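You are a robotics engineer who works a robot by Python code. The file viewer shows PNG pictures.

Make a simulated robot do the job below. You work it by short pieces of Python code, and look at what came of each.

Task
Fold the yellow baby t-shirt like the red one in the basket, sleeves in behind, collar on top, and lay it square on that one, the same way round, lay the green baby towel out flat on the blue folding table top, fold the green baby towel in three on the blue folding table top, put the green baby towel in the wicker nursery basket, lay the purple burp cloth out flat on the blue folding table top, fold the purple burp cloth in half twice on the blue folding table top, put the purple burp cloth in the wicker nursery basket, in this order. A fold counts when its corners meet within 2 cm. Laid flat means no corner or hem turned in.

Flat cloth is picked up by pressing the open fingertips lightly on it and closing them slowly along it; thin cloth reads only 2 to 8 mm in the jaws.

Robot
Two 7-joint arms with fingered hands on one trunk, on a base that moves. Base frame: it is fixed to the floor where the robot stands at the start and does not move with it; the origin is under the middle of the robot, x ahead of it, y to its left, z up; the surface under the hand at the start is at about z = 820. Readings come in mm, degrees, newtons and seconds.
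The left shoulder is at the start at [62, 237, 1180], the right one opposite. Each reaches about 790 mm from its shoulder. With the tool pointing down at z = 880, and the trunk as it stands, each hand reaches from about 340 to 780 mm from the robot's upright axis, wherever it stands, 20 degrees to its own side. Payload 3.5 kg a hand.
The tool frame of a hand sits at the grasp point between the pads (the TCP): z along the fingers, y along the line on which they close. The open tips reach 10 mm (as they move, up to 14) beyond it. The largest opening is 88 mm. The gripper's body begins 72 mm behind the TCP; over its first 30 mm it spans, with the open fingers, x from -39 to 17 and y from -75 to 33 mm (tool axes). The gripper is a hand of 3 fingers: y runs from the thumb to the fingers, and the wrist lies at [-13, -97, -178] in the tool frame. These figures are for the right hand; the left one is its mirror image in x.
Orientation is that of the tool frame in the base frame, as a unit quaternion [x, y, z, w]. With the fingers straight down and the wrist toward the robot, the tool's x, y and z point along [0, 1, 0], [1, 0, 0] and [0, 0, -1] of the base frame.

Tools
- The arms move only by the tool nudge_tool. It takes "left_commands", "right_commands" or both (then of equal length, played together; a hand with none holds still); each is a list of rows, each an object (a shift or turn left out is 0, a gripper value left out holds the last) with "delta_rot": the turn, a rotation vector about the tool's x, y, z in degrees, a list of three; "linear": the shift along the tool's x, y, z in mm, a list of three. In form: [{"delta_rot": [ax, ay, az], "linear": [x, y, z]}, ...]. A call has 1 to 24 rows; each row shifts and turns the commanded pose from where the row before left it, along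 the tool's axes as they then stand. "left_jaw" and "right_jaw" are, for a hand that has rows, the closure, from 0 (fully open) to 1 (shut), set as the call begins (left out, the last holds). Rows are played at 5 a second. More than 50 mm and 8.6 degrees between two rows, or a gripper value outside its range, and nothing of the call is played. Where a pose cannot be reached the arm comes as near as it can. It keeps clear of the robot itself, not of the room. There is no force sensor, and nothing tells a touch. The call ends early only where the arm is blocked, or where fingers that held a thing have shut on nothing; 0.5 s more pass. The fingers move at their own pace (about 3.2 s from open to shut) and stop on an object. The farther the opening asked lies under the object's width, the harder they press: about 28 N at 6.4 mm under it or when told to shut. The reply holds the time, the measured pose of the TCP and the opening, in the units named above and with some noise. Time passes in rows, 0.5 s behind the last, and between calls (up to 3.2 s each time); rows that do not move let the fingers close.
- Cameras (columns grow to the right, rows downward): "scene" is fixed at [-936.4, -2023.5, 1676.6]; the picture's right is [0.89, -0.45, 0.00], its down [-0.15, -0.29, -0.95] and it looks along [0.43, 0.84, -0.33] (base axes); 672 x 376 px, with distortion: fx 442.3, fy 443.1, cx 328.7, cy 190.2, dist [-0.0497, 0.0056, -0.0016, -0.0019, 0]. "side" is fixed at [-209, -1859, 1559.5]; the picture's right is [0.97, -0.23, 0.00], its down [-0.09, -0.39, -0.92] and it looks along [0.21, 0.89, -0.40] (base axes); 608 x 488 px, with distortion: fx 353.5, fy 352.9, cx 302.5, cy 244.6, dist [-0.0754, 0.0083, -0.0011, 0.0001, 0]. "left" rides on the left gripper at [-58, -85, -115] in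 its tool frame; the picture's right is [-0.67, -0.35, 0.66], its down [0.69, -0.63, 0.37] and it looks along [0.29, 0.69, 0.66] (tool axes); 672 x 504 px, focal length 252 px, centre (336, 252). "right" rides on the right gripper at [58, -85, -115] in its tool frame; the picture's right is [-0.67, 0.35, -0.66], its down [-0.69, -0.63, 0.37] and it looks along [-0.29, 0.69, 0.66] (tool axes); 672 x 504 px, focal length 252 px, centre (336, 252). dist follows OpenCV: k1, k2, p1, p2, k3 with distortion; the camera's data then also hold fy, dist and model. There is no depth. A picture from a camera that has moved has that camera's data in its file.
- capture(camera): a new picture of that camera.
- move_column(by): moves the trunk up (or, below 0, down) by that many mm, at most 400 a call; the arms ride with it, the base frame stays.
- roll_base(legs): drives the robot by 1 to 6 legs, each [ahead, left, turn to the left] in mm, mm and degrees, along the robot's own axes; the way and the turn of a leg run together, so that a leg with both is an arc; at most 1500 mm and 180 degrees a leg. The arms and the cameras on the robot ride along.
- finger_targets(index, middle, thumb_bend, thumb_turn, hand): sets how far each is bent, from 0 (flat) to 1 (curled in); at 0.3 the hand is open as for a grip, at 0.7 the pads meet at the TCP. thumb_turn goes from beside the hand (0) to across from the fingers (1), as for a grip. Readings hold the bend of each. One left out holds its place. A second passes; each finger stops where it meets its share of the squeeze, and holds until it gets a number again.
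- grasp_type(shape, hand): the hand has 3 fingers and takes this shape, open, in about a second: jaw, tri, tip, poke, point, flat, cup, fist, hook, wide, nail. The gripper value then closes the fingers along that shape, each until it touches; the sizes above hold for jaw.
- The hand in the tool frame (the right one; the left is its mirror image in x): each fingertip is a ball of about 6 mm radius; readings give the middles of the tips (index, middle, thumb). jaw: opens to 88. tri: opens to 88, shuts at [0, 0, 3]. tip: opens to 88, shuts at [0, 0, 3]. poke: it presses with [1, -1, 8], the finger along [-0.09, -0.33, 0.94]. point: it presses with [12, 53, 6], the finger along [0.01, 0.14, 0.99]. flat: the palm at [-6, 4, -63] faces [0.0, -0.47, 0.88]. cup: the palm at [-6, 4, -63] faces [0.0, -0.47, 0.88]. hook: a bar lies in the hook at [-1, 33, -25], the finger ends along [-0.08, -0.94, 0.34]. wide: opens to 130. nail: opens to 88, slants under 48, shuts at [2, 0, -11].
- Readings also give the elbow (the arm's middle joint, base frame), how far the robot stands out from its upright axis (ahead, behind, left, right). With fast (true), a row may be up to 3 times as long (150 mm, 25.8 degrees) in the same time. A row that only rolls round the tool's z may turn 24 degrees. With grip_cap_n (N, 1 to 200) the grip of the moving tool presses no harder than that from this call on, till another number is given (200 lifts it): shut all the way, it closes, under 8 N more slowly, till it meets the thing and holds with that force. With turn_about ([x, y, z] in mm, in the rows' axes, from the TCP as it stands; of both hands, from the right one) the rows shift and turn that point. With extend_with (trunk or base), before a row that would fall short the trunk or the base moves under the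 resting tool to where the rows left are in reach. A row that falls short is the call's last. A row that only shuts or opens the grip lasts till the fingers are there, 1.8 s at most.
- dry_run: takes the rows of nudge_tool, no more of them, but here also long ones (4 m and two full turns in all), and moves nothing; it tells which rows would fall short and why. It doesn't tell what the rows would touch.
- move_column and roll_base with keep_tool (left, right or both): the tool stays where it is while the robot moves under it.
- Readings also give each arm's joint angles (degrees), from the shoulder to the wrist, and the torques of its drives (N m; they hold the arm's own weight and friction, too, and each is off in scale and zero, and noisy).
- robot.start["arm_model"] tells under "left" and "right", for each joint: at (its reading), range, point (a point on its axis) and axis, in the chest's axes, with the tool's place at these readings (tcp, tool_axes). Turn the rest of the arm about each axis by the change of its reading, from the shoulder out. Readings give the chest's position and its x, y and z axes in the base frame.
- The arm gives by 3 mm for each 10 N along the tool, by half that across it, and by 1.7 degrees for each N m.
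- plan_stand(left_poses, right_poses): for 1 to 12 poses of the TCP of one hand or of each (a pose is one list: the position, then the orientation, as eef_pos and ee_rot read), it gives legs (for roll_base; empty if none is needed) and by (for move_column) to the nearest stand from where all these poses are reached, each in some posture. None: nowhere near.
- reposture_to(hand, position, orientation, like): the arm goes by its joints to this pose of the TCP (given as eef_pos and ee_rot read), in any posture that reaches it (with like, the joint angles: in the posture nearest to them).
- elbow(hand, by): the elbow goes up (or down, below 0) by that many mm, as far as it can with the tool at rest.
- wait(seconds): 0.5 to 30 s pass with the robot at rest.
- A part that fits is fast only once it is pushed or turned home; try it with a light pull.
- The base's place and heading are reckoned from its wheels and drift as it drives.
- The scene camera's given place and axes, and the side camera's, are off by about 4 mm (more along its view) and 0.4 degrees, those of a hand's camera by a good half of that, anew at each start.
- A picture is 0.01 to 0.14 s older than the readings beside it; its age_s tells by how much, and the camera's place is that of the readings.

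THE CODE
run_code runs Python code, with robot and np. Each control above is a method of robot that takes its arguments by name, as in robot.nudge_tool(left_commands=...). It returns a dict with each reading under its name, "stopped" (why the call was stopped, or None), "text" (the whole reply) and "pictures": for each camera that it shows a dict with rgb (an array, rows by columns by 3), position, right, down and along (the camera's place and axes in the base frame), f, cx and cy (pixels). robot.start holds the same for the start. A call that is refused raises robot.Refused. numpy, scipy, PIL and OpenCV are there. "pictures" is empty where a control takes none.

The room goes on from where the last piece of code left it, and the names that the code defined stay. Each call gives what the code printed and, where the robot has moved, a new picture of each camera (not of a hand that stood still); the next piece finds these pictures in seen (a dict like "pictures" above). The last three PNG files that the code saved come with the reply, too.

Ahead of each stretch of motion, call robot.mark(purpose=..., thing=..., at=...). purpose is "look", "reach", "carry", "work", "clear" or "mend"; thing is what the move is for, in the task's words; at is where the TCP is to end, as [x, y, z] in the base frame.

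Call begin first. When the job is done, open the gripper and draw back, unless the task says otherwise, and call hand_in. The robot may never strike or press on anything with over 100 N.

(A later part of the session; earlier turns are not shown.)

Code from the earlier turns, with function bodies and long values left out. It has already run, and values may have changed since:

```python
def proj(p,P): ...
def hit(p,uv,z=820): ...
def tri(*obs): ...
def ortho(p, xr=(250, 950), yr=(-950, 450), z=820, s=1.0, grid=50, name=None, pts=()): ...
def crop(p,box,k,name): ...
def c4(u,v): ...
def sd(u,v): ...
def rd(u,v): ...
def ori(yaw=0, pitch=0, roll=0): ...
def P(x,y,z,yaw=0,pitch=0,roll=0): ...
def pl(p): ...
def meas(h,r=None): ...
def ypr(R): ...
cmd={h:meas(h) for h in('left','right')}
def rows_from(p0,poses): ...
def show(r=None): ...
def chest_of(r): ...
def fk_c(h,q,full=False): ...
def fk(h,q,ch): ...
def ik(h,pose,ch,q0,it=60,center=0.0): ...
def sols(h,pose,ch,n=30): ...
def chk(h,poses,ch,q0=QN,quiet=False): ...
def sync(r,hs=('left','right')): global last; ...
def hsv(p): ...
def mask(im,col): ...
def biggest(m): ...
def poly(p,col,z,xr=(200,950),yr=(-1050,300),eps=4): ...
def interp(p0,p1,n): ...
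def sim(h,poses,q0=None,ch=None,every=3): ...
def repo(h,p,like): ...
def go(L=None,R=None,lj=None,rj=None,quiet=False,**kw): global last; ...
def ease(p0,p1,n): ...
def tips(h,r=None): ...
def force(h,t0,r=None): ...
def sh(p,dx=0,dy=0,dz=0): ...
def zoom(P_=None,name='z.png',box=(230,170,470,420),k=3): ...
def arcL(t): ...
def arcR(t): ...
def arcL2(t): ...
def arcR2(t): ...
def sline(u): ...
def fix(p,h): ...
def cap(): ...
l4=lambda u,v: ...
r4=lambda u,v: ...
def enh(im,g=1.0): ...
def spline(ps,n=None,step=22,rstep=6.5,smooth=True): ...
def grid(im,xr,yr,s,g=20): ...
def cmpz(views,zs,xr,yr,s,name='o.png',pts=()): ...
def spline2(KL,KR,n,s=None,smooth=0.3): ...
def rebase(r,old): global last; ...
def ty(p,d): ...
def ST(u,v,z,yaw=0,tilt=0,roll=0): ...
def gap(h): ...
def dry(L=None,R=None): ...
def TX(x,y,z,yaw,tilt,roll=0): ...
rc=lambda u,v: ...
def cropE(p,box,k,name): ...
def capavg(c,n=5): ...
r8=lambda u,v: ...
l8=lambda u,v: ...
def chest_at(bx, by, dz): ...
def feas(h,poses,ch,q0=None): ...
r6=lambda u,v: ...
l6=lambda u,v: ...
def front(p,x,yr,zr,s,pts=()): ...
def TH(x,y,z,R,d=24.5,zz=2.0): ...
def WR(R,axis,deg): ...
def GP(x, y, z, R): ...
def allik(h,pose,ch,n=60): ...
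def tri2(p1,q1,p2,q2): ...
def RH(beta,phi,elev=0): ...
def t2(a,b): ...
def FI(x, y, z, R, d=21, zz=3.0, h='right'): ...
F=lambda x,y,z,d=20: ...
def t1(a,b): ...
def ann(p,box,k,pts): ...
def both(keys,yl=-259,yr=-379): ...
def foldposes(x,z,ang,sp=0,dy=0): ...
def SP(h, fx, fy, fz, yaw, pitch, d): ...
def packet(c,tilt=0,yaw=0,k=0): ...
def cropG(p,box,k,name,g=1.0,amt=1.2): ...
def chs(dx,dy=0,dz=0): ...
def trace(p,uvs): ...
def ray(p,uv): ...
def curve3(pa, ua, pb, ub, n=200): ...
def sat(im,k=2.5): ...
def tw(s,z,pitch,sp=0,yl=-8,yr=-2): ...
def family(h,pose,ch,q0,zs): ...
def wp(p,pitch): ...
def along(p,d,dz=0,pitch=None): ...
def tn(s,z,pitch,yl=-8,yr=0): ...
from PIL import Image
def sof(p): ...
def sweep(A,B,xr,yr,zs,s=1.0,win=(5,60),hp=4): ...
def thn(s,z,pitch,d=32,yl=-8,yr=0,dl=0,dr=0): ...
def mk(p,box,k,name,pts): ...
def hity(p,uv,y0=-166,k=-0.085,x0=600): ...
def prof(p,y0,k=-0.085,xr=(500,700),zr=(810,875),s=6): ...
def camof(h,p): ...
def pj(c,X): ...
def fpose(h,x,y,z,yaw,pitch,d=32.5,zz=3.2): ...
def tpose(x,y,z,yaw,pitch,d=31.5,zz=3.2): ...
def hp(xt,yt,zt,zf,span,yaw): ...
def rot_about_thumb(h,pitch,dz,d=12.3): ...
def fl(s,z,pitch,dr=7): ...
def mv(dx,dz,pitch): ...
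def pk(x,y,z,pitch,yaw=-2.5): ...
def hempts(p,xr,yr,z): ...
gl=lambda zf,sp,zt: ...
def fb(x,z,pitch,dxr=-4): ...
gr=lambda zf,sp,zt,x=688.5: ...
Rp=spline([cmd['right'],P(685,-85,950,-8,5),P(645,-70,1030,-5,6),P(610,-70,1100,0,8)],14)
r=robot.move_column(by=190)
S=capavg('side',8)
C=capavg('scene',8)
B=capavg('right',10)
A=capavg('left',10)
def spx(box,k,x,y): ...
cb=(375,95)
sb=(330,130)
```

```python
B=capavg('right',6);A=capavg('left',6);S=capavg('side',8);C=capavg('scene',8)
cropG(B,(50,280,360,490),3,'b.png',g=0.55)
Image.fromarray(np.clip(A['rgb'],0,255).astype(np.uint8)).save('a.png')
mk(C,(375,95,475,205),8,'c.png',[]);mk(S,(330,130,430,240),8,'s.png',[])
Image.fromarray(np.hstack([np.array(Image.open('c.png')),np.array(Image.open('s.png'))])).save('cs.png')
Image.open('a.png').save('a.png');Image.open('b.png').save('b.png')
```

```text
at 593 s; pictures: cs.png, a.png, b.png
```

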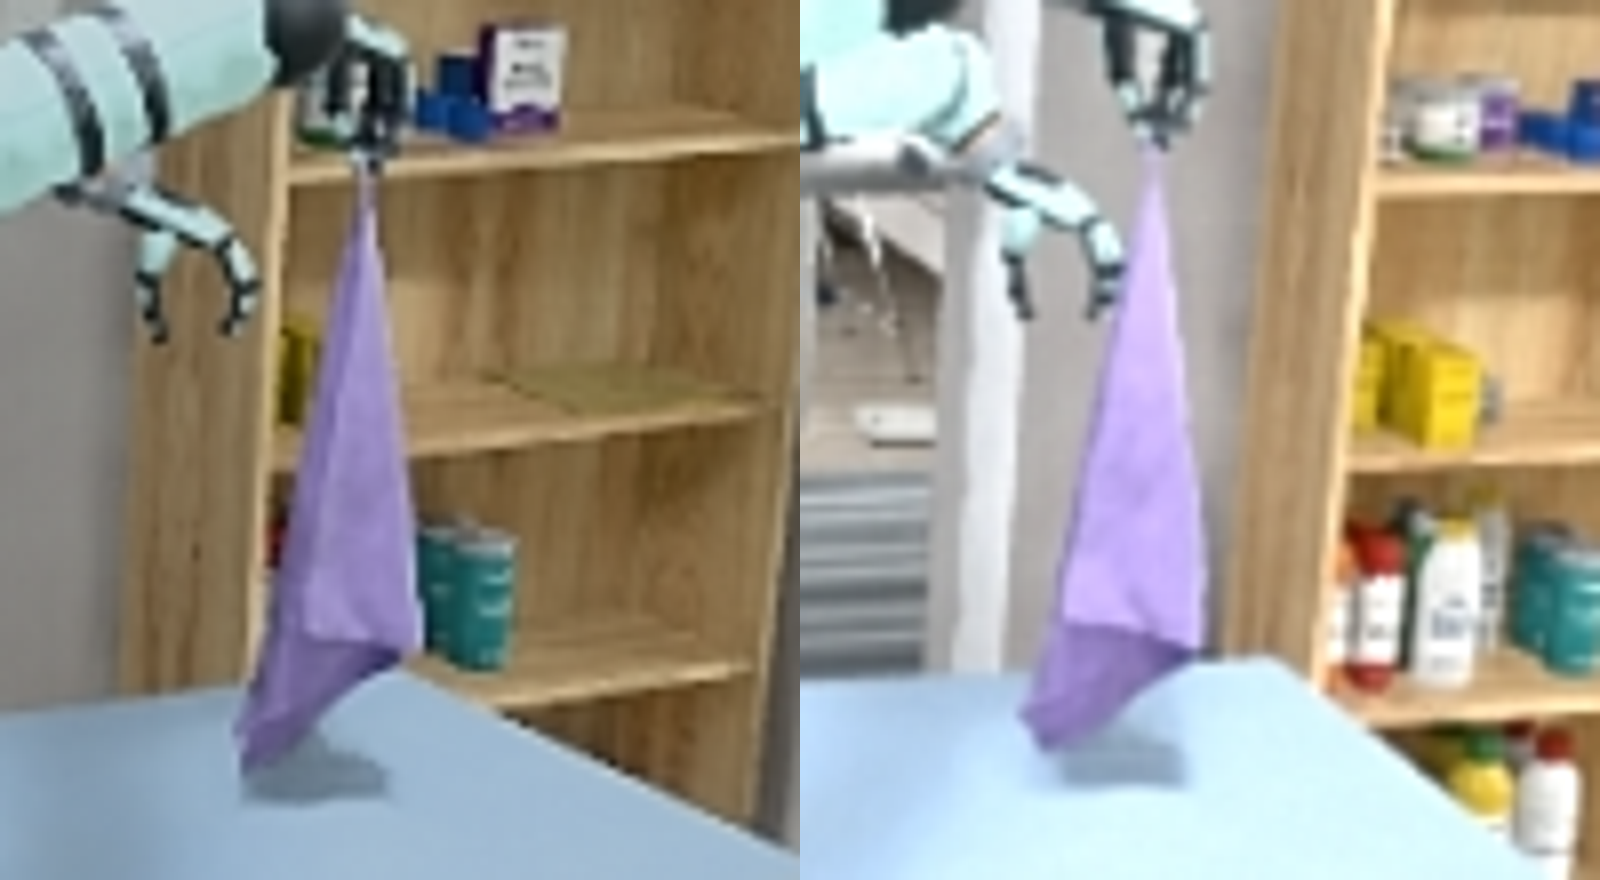

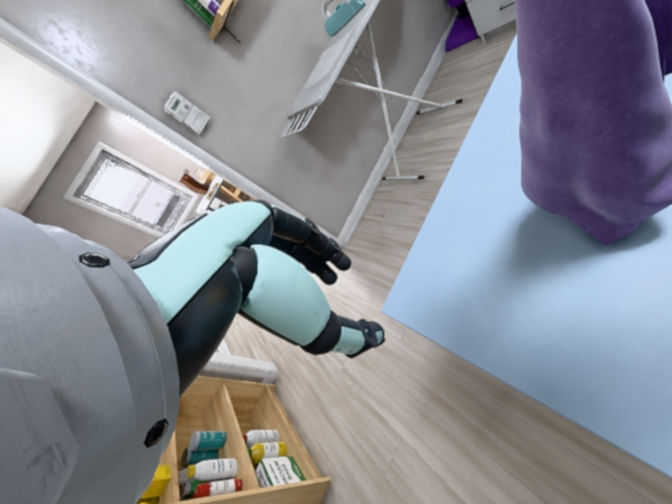

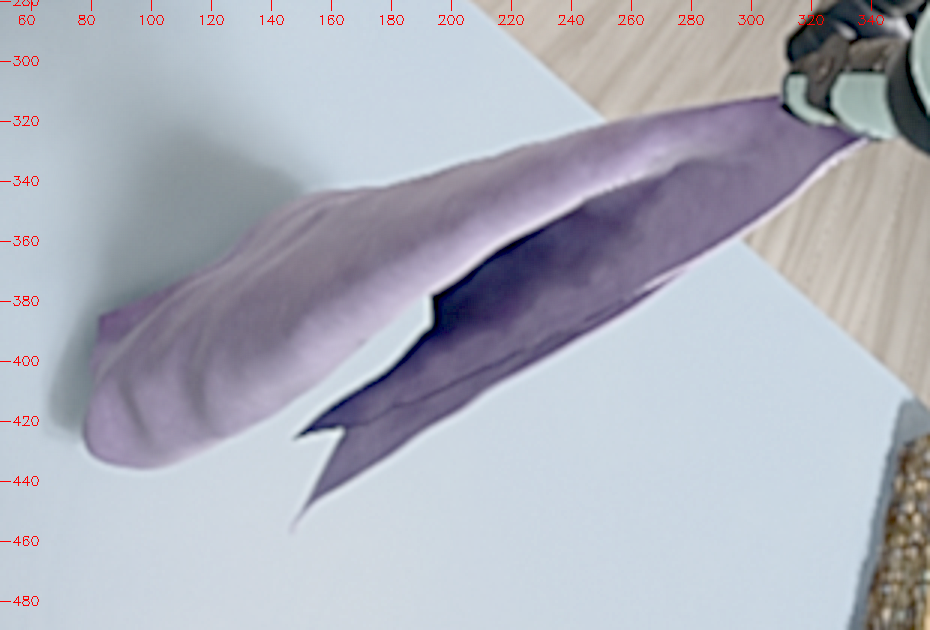

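```python
print('c1',tri((S,spx(sb,8,262,622)),(B,(146,457))),tri((C,spx(cb,8,300,635)),(B,(146,457))))
print('lobe',tri((S,spx(sb,8,220,715)),(B,(85,432))),'back',tri((S,spx(sb,8,402,648)),(B,(200,365))))
Rp=spline([cmd['right'],P(565,20,1292,-5,8),P(520,100,1290,-10,8)],10)
q=sim('right',Rp,every=5)
Rq=spline([Rp[-1],P(535,50,1225,-10,8),P(575,-55,1135,-10,8),P(625,-190,1030,-10,8)],16)
sim('right',Rq,q0=q,every=4)
Lp=spline([cmd['left'],P(590,250,1100,-25,5),P(500,290,1060,-20,5)],10)
q=sim('left',Lp,every=5)
for p in [P(480,-30,829,10,2),P(480,-30,829,-20,2),P(520,-60,829,0,2)]:
    sim('left',interp(Lp[-1],p,15),q0=q,every=15)
```

```text
c1 (array([ 547.5, -112.2,  959.7]), [0.6, 0.6]) (array([ 550.2, -115. ,  956.5]), [3.7, 3.7])
lobe (array([549.1, -47.3, 868.6]), [0.7, 0.7]) back (array([ 663.7, -104.1,  930.7]), [3.4, 3.4])
   right [ 567.    16.4 1292. ] [-4.8  8.  -0. ] q [114.  28. -84.  78. 100. -95. 110.] e 0 a 0 elb [ 332. -250. 1451.]
   right [ 520.  100. 1290.] [-10.   8.   0.] q [ 121.   13.  -86.   68.  108. -102.  123.] e 0 a 0 elb [ 311. -165. 1459.]
   right [ 536.5   45.6 1220.4] [-10.   8.   0.] q [113.  21. -90.  82.  99. -96. 127.] e 0 a 0 elb [ 336. -217. 1434.]
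   right [ 567.9  -36.6 1149.8] [-10.   8.   0.] q [103.  31. -95.  90.  85. -88. 126.] e 0 a 0 elb [ 350. -286. 1395.]
   right [ 599.7 -121.2 1082.2] [-10.   8.   0.] q [ 93.  40. -98.  91.  71. -76. 119.] e 0 a 0 elb [ 347. -344. 1353.]
   right [ 625. -190. 1030.] [-10.   8.   0.] q [  86.   44. -100.   85.   61.  -64.  112.] e 0 a 0 elb [ 338. -378. 1321.]
   left [ 585.7  252.8 1098.6] [-24.7   5.    0. ] q [ 50.  63. -41.  91.  88. -65.  27.] e 0 a 0 elb [ 234.  440. 1241.]
   left [ 500.  290. 1060.] [-20.   5.  -0.] q [ 32.  76. -37. 110.  78. -55.  38.] e 0 a 0 elb [ 154.  488. 1250.]
   left [480. -30. 829.] [10.  2. -0.] q [ 36.   7. -59.  72.  20. -87. 104.] e 0 a 0 elb [ 224.  202. 1058.]
   left [480. -30. 829.] [-20.   2.   0.] q [ 35.  15. -59.  78.  25. -63.  67.] e 0 a 0 elb [ 227.  248. 1063.]
   left [520. -60. 829.] [0. 2. 0.] q [ 43.   3. -60.  58.  21. -71.  90.] e 0 a 0 elb [ 251.  173. 1083.]
at 593 s; pictures: none, as the robot has not moved
```

```python
robot.mark(purpose='work',thing='purple burp cloth: lay out the neighbouring corner',at=[630,-190,1020])
Rp=spline([cmd['right'],P(570,20,1304,-5,8),P(525,110,1300,-10,8)],12)
Lp=spline([cmd['left'],P(600,260,1100,-25,5),P(500,300,1060,-20,5)],12)
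r=go(Lp,Rp,quiet=True)
Rq=spline([Rp[-1],P(538,62,1232,-10,8),P(578,-45,1135,-10,8),P(632,-190,1015,-10,8)],18)
Lq=[Lp[-1]]*8+spline([Lp[-1],P(495,220,1020,-15,3),P(490,130,970,-10,0)],10)
r=go(Lq,Rq)
print(gap('right'))
B=capavg('right',6);A=capavg('left',6);S=capavg('side',8);C=capavg('scene',8)
xr=(380,760);yr=(-250,220)
Image.fromarray(np.vstack([grid(ortho(p,xr,yr,824,1.8,0),xr,yr,1.8,20) for p in (A,B)]).astype(np.uint8)).save('o.png')
```

```text
t 600.9 stopped None base [17.9, -29.8, 0.3] chest [-2.0, -31.7, 1301.3]
  left [489.9 130.3 971.6] [-9.7 -0.   0.2] err [-0.1  0.3  1.6] w 40.5 q [ 38.  46. -50. 110.  53. -84.  77.] elb [224.1, 391.0, 1144.0]
  right [ 630.  -189.8 1016.5] [-10.1   8.    0.1] err [-2.   0.2  1.5] w 0.0 q [  85.   43. -100.   83.   60.  -63.  112.] elb [339.0, -374.0, 1314.0]
5.8
at 601 s; pictures: scene, right, left, side, o.png
```

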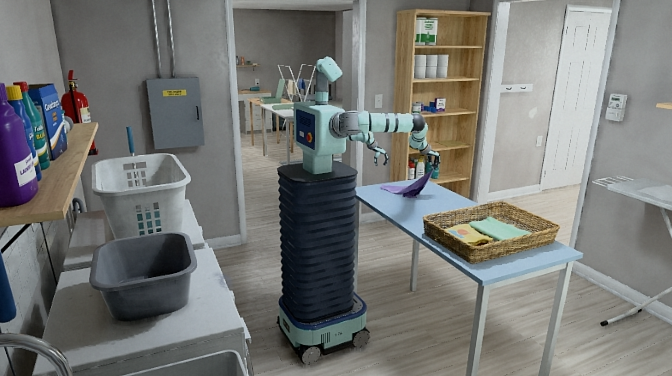

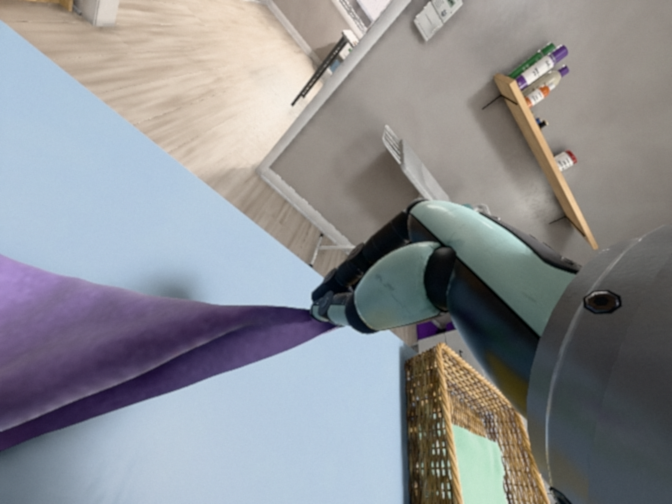

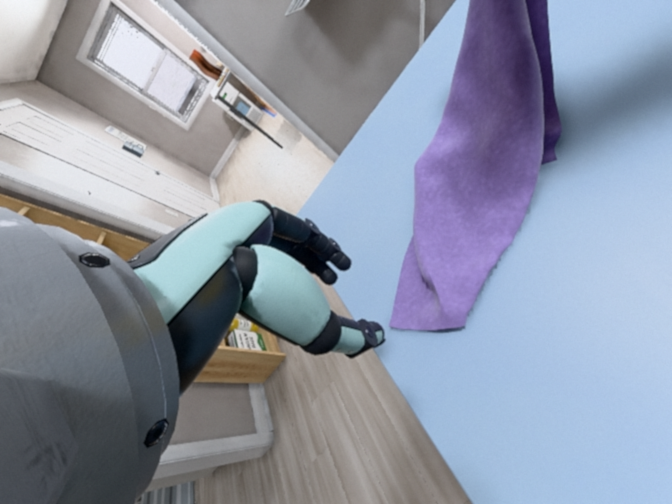

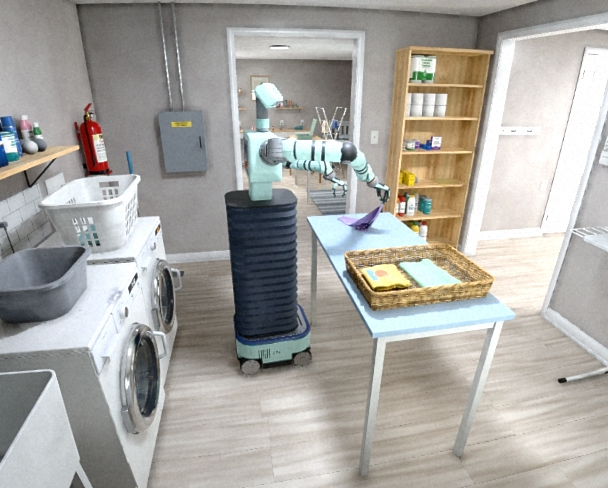

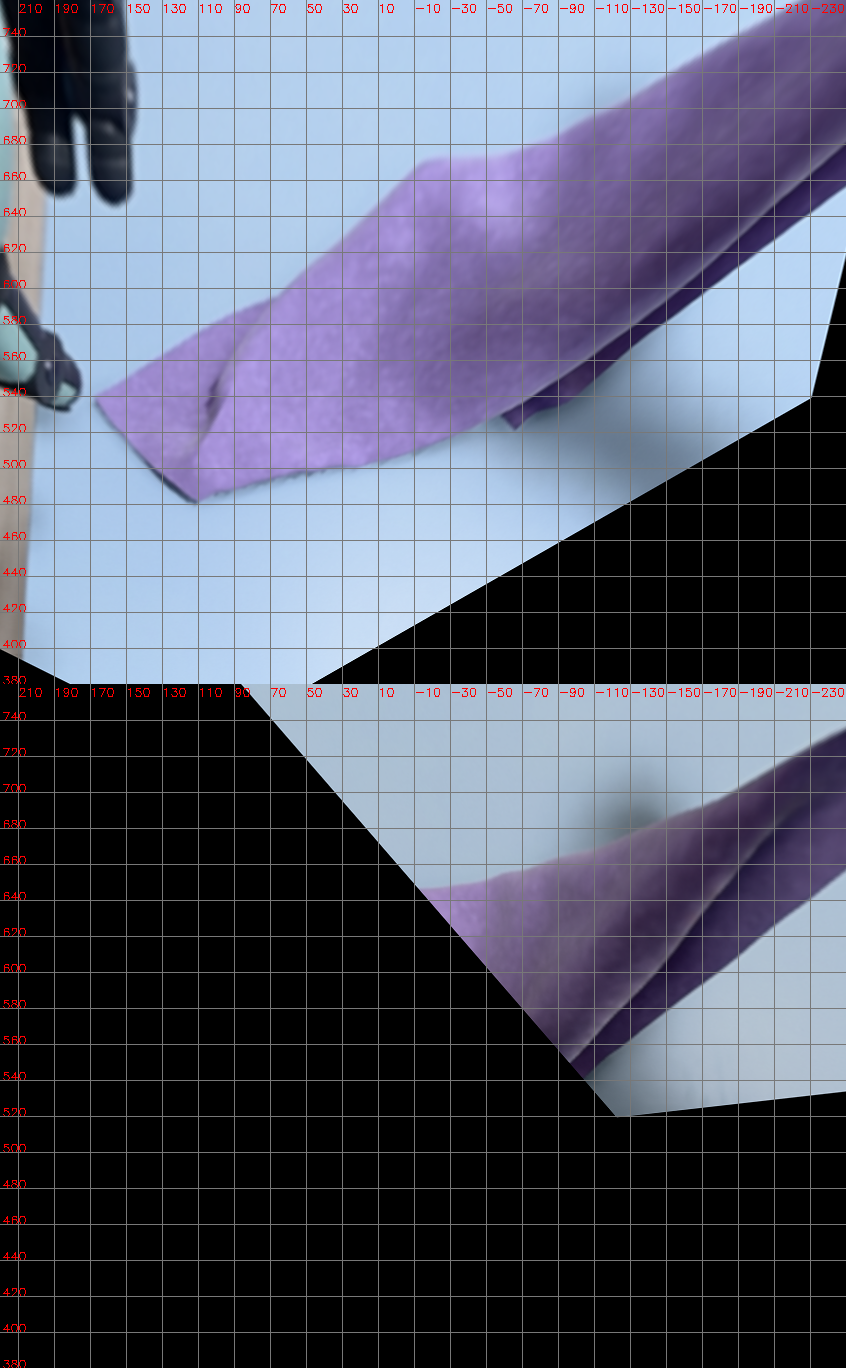

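```python
cropG(A,(480,20,620,260),4,'a.png',g=0.5)
mk(C,(370,160,460,215),12,'c.png',[]);mk(S,(325,195,405,245),13,'s.png',[])
```

```text
at 601 s; pictures: a.png, c.png, s.png
```

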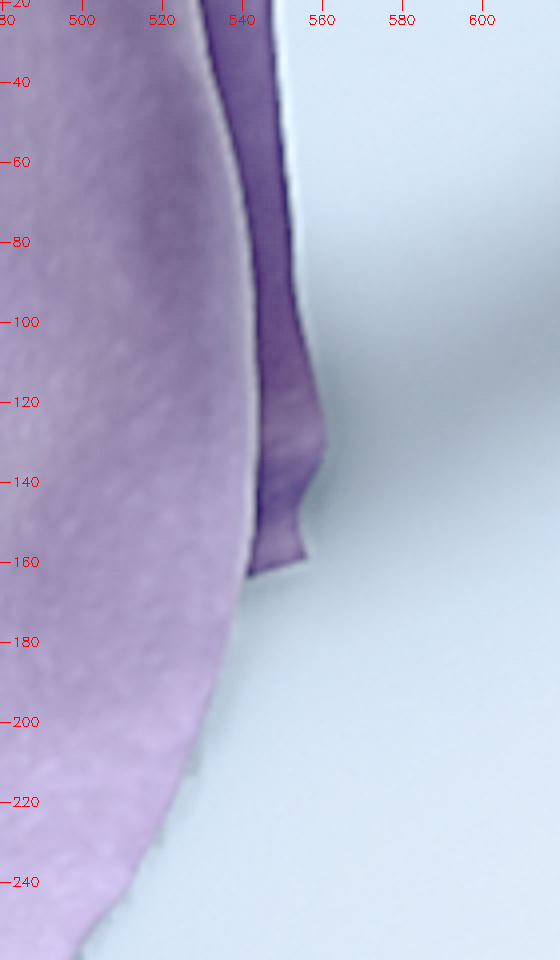

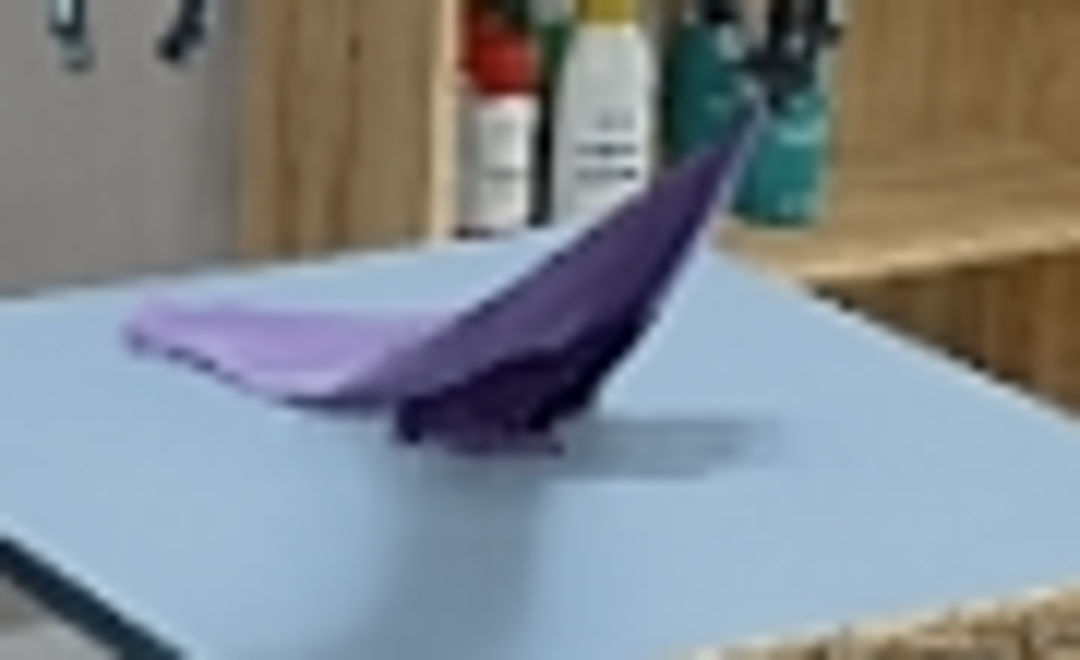

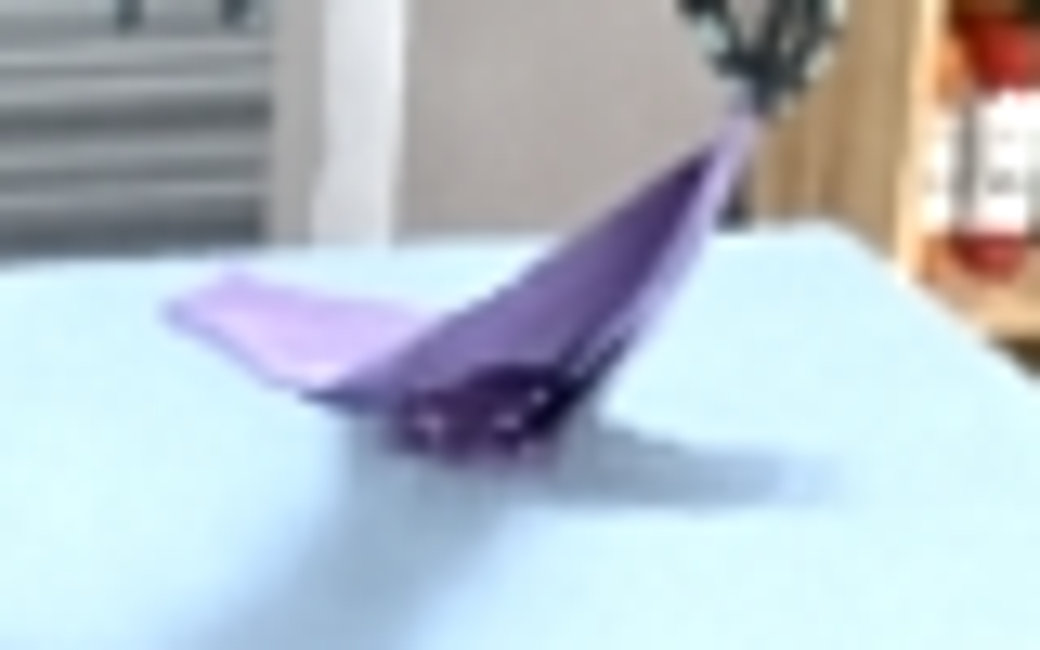

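```python
robot.mark(purpose='mend',thing='purple burp cloth: free the neighbouring corner',at=[520,-10,1215])
Rp=spline([cmd['right'],P(590,-130,1090,-10,8),P(545,-60,1165,-10,8),P(515,-10,1215,-10,8)],12)
Lp=interp(cmd['left'],P(430,165,985,-25,0),12)
r=go(Lp,Rp)
B=capavg('right',6);A=capavg('left',6);S=capavg('side',8);C=capavg('scene',8)
mk(C,(365,105,465,210),8,'c.png',[]);mk(S,(320,135,420,240),8,'s.png',[])
Image.fromarray(np.hstack([np.array(Image.open('c.png')),np.array(Image.open('s.png'))])).save('cs.png')
Image.fromarray(np.hstack([A['rgb'],B['rgb']]).astype(np.uint8)).save('ab.png')
```

```text
t 603.9 stopped None base [17.9, -29.8, 0.3] chest [-2.4, -30.6, 1300.2]
  left [430.5 165.3 986.2] [-24.7   0.2   0. ] err [0.5 0.3 1.2] w 40.5 q [ 31.  61. -47. 123.  59. -71.  60.] elb [177.0, 450.0, 1179.0]
  right [ 514.1   -8.9 1216.8] [-10.1   7.9  -0. ] err [-0.9  1.1  1.8] w 0.0 q [114.  32. -93.  98.  98. -96. 133.] elb [330.0, -273.0, 1452.0]
at 604 s; pictures: scene, right, left, side, s.png, cs.png, ab.png
```

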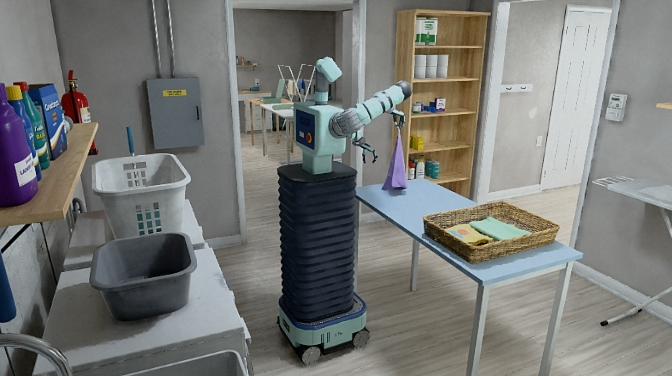

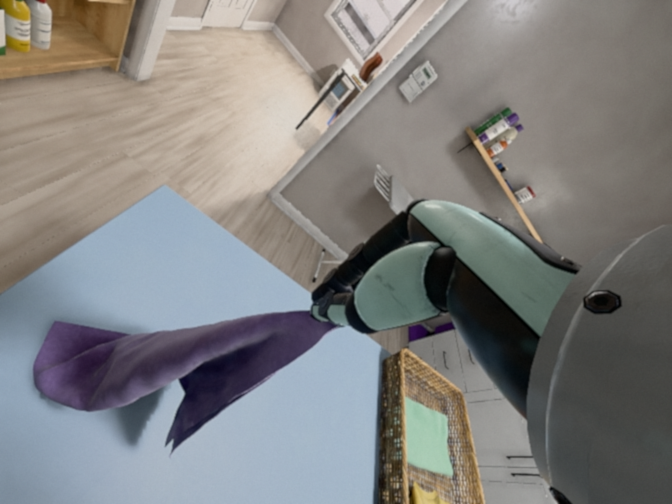

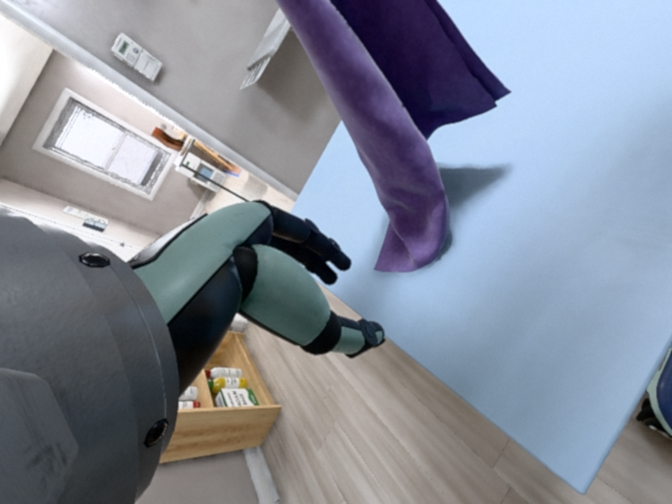

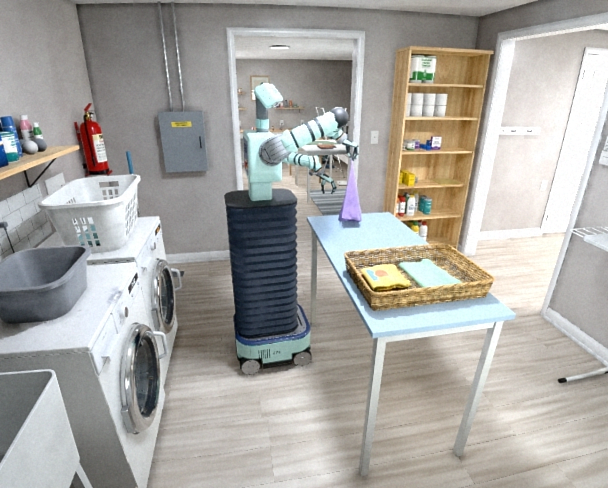

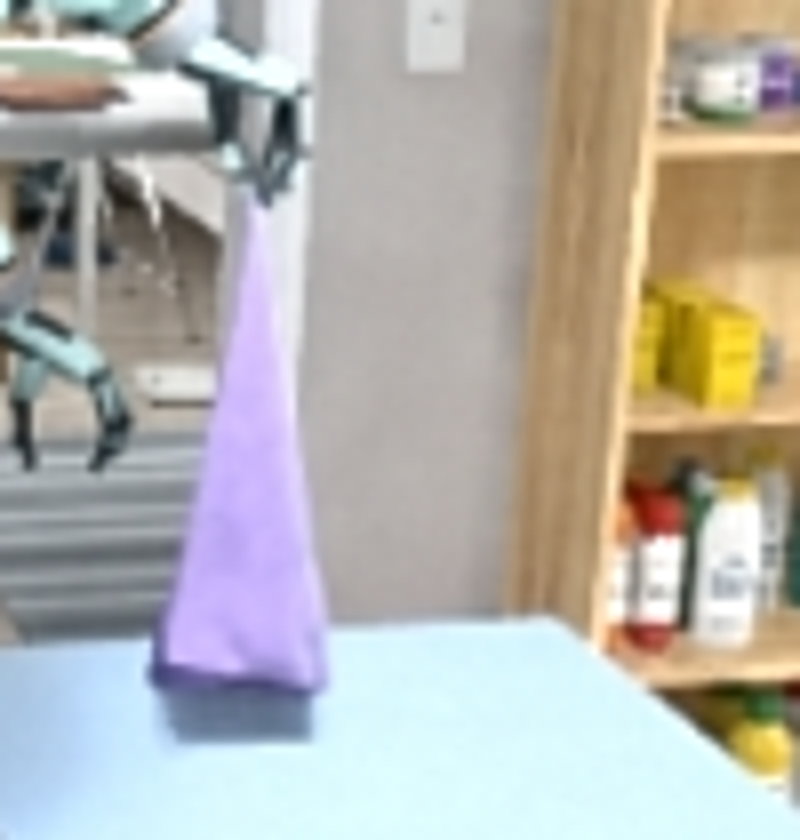

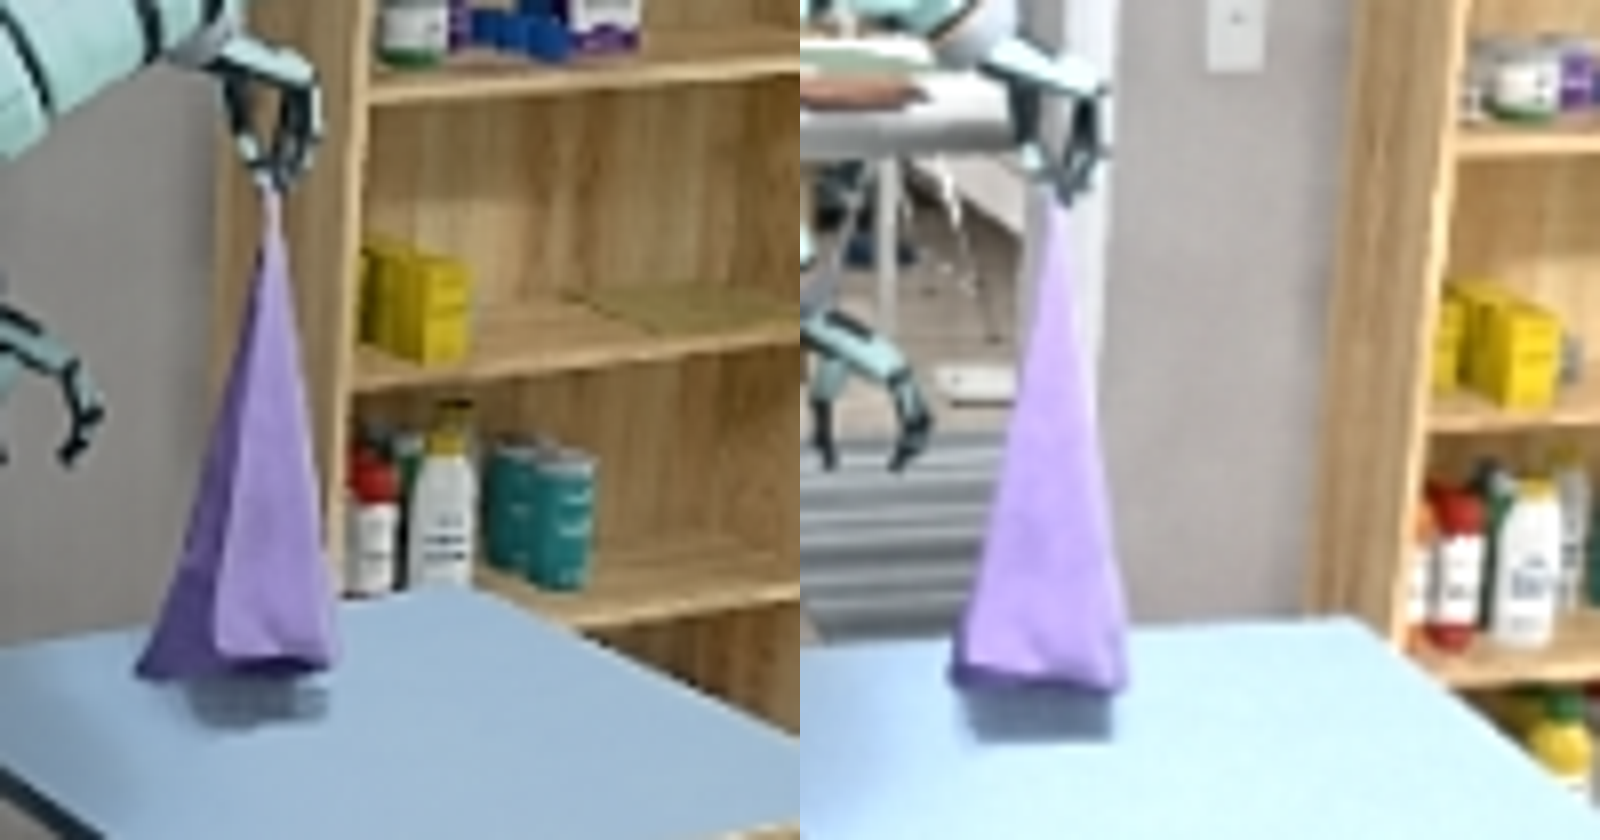

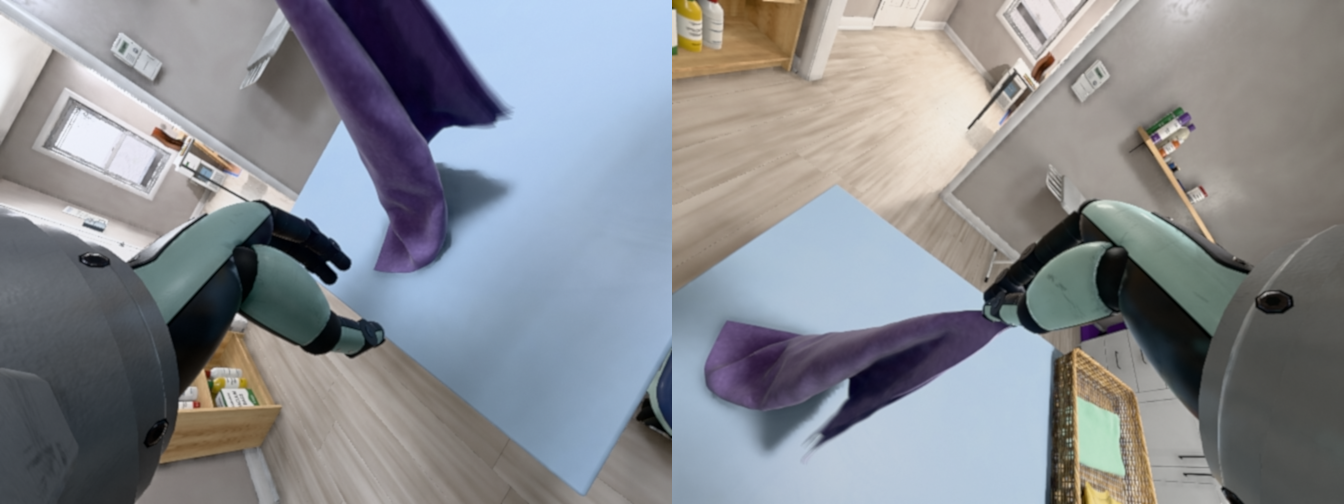

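```python
robot.mark(purpose='work',thing='purple burp cloth: lay out the neighbouring corner',at=[695,-62,1000])
Rp=spline([cmd['right'],P(490,-6,1188,-8,8),P(500,-8,1160,-6,8),P(565,-26,1134,-6,8),P(632,-44,1092,-6,8),P(685,-59,1035,-6,10),P(697,-62,1000,-6,10)],22)
sim('right',Rp,every=4)
Lp=[cmd['left']]*12+spline([cmd['left'],P(425,110,965,-18,0),P(430,50,935,-10,0)],10)
sim('left',Lp,every=11)
r=go(Lp,Rp)
B=capavg('right',6);A=capavg('left',6);S=capavg('side',8);C=capavg('scene',8)
xr=(360,700);yr=(-180,200)
Image.fromarray(np.array(grid(ortho(A,xr,yr,823,2.5,0),xr,yr,2.5,20)).astype(np.uint8)).save('o.png')
mk(C,(370,160,460,215),12,'c.png',[])
```

```text
right [ 493.2   -6.6 1173.3] [-7.  8.  0.] q [111.  31. -95. 104.  91. -94. 138.] e 0 a 0 elb [ 338. -273. 1433.]
   right [ 542.4  -19.6 1142. ] [-6.  8. -0.] q [104.  31. -95.  95.  83. -87. 128.] e 0 a 0 elb [ 349. -282. 1396.]
   right [ 604.9  -36.7 1111.5] [-6.  8. -0.] q [ 97.  28. -95.  80.  77. -78. 115.] e 0 a 0 elb [ 356. -279. 1360.]
   right [ 657.4  -51.2 1070. ] [-6.   8.9 -0. ] q [ 91.  23. -95.  63.  71. -67. 103.] e 0 a 0 elb [ 358. -261. 1319.]
   right [ 690.2  -60.3 1023.3] [-6. 10.  0.] q [ 86.  15. -96.  46.  67. -56.  94.] e 0 a 0 elb [ 354. -232. 1277.]
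   right [ 697.  -62. 1000.] [-6. 10.  0.] q [ 83.  11. -97.  37.  67. -52.  90.] e 0 a 0 elb [ 348. -215. 1256.]
   left [430. 165. 985.] [-25.  -0.   0.] q [ 32.  61. -48. 122.  59. -71.  60.] e 0 a 0 elb [ 180.  450. 1176.]
   left [430.  50. 935.] [-10.  -0.   0.] q [ 33.  33. -56. 113.  43. -95.  89.] e 0 a 0 elb [ 217.  339. 1089.]
t 609.4 stopped None base [17.9, -29.8, 0.3] chest [-1.9, -31.5, 1301.0]
  left [430.1  50.  936.2] [-9.8 -0.1  0.2] err [0.1 0.  1.2] w 40.5 q [ 33.  33. -55. 114.  43. -96.  88.] elb [213.0, 337.0, 1089.0]
  right [ 695.5  -61.9 1001.4] [-6.   9.5 -0.1] err [-1.5  0.1  1.4] w 0.0 q [ 83.  12. -96.  40.  67. -54.  91.] elb [349.0, -223.0, 1261.0]
at 609 s; pictures: scene, right, left, side, o.png, c.png
```

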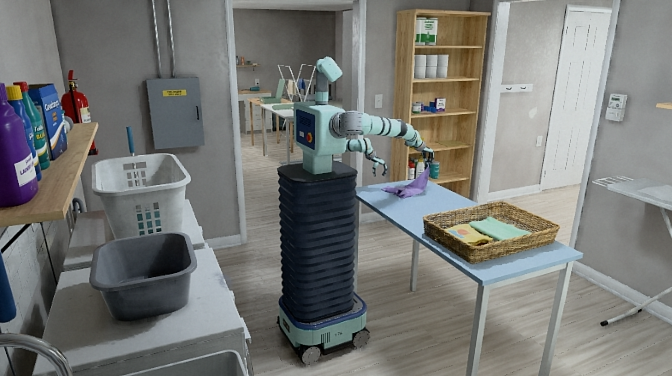

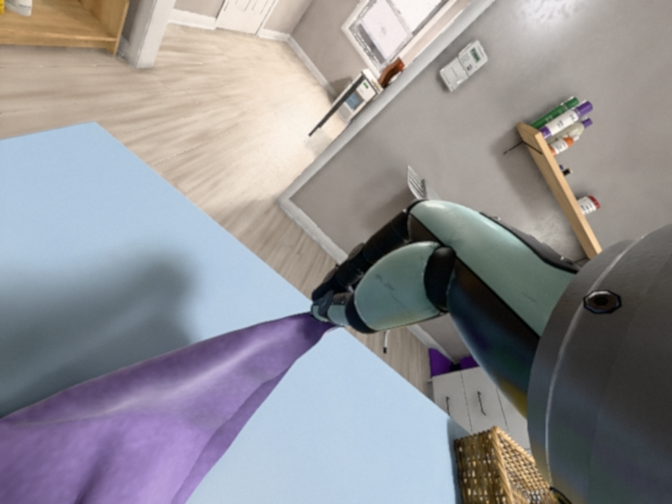

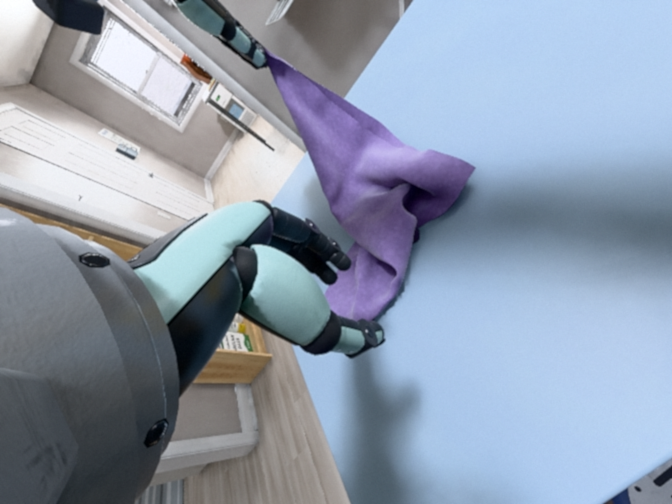

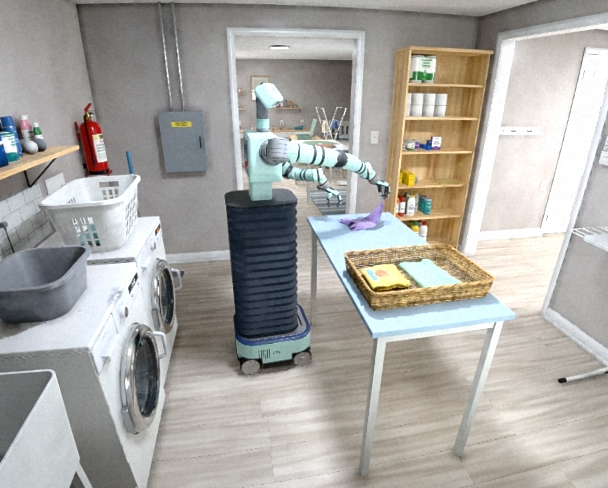

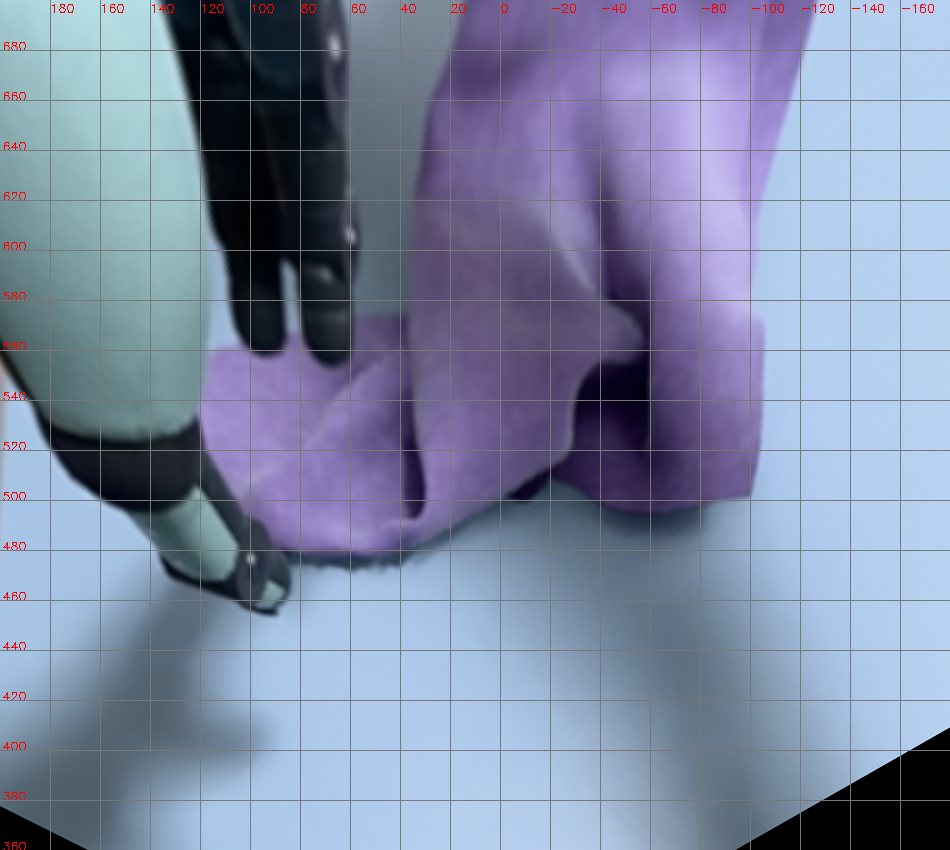

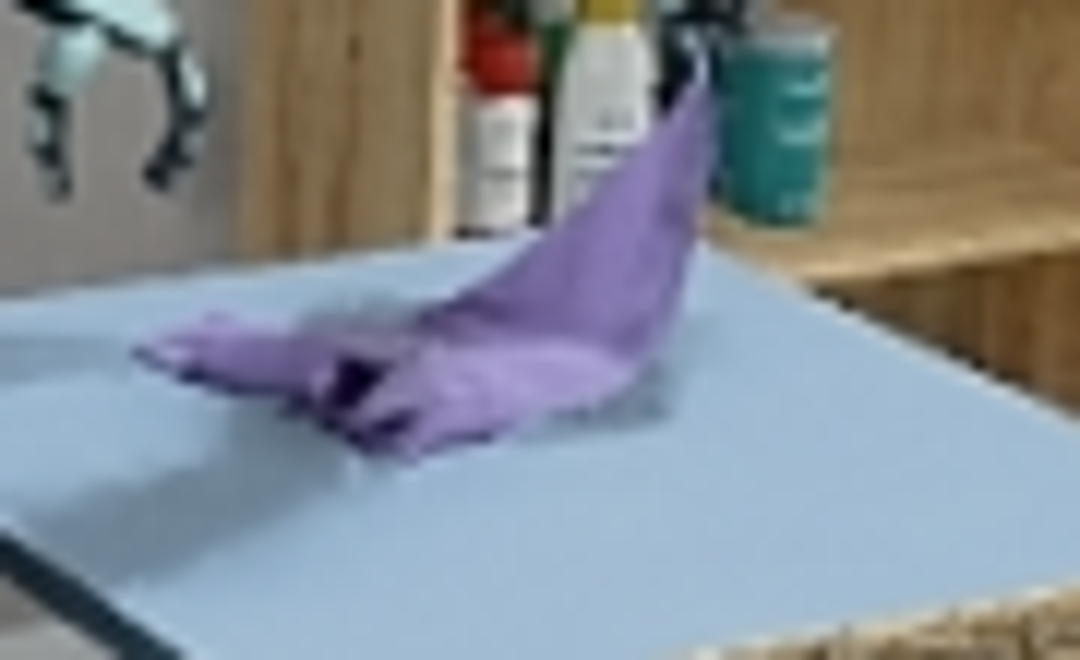

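```python
A1=A
cropG(A,(380,120,500,260),6,'a1.png',g=0.6)
robot.mark(purpose='reach',thing='purple burp cloth: second corner',at=[500,-90,835])
Lp=spline([cmd['left'],P(445,-25,915,0,8),P(470,-95,880,15,15)],9)
sim('left',Lp,every=3)
r=go(Lp,None,lj=0.65)
A=capavg('left',10)
cropG(A,(300,150,540,390),4,'a.png',g=0.55)
```

```text
left [438.6   1.5 923.6] [-3.7  5.1  0.2] q [ 33.  22. -58. 106.  31. -99.  97.] e 0 a 0 elb [ 217.  285. 1066.]
   left [453.4 -53.2 903.3] [ 5.8 10.7  0.2] q [  34.    8.  -62.   90.   18. -102.  108.] e 0 a 0 elb [ 217.  212. 1054.]
   left [470. -95. 880.] [15. 15. -0.] q [  37.   -5.  -63.   69.    9. -101.  119.] e 0 a 0 elb [ 217.  142. 1064.]
t 611.8 stopped None base [17.9, -29.8, 0.3] chest [-1.9, -32.2, 1300.4]
  left [470.8 -95.8 881.8] [15.1 15.   0.1] err [ 0.8 -0.8  1.8] w 31.5 q [  40.   -3.  -66.   70.   13. -103.  123.] elb [226.0, 145.0, 1069.0]
  right [ 695.1  -62.1 1001.4] [-6.   9.5 -0.1] err [-1.9 -0.1  1.4] w 0.0 q [ 84.  12. -96.  40.  67. -54.  91.] elb [350.0, -223.0, 1261.0]
at 612 s; pictures: scene, left, side, a1.png, a.png
```

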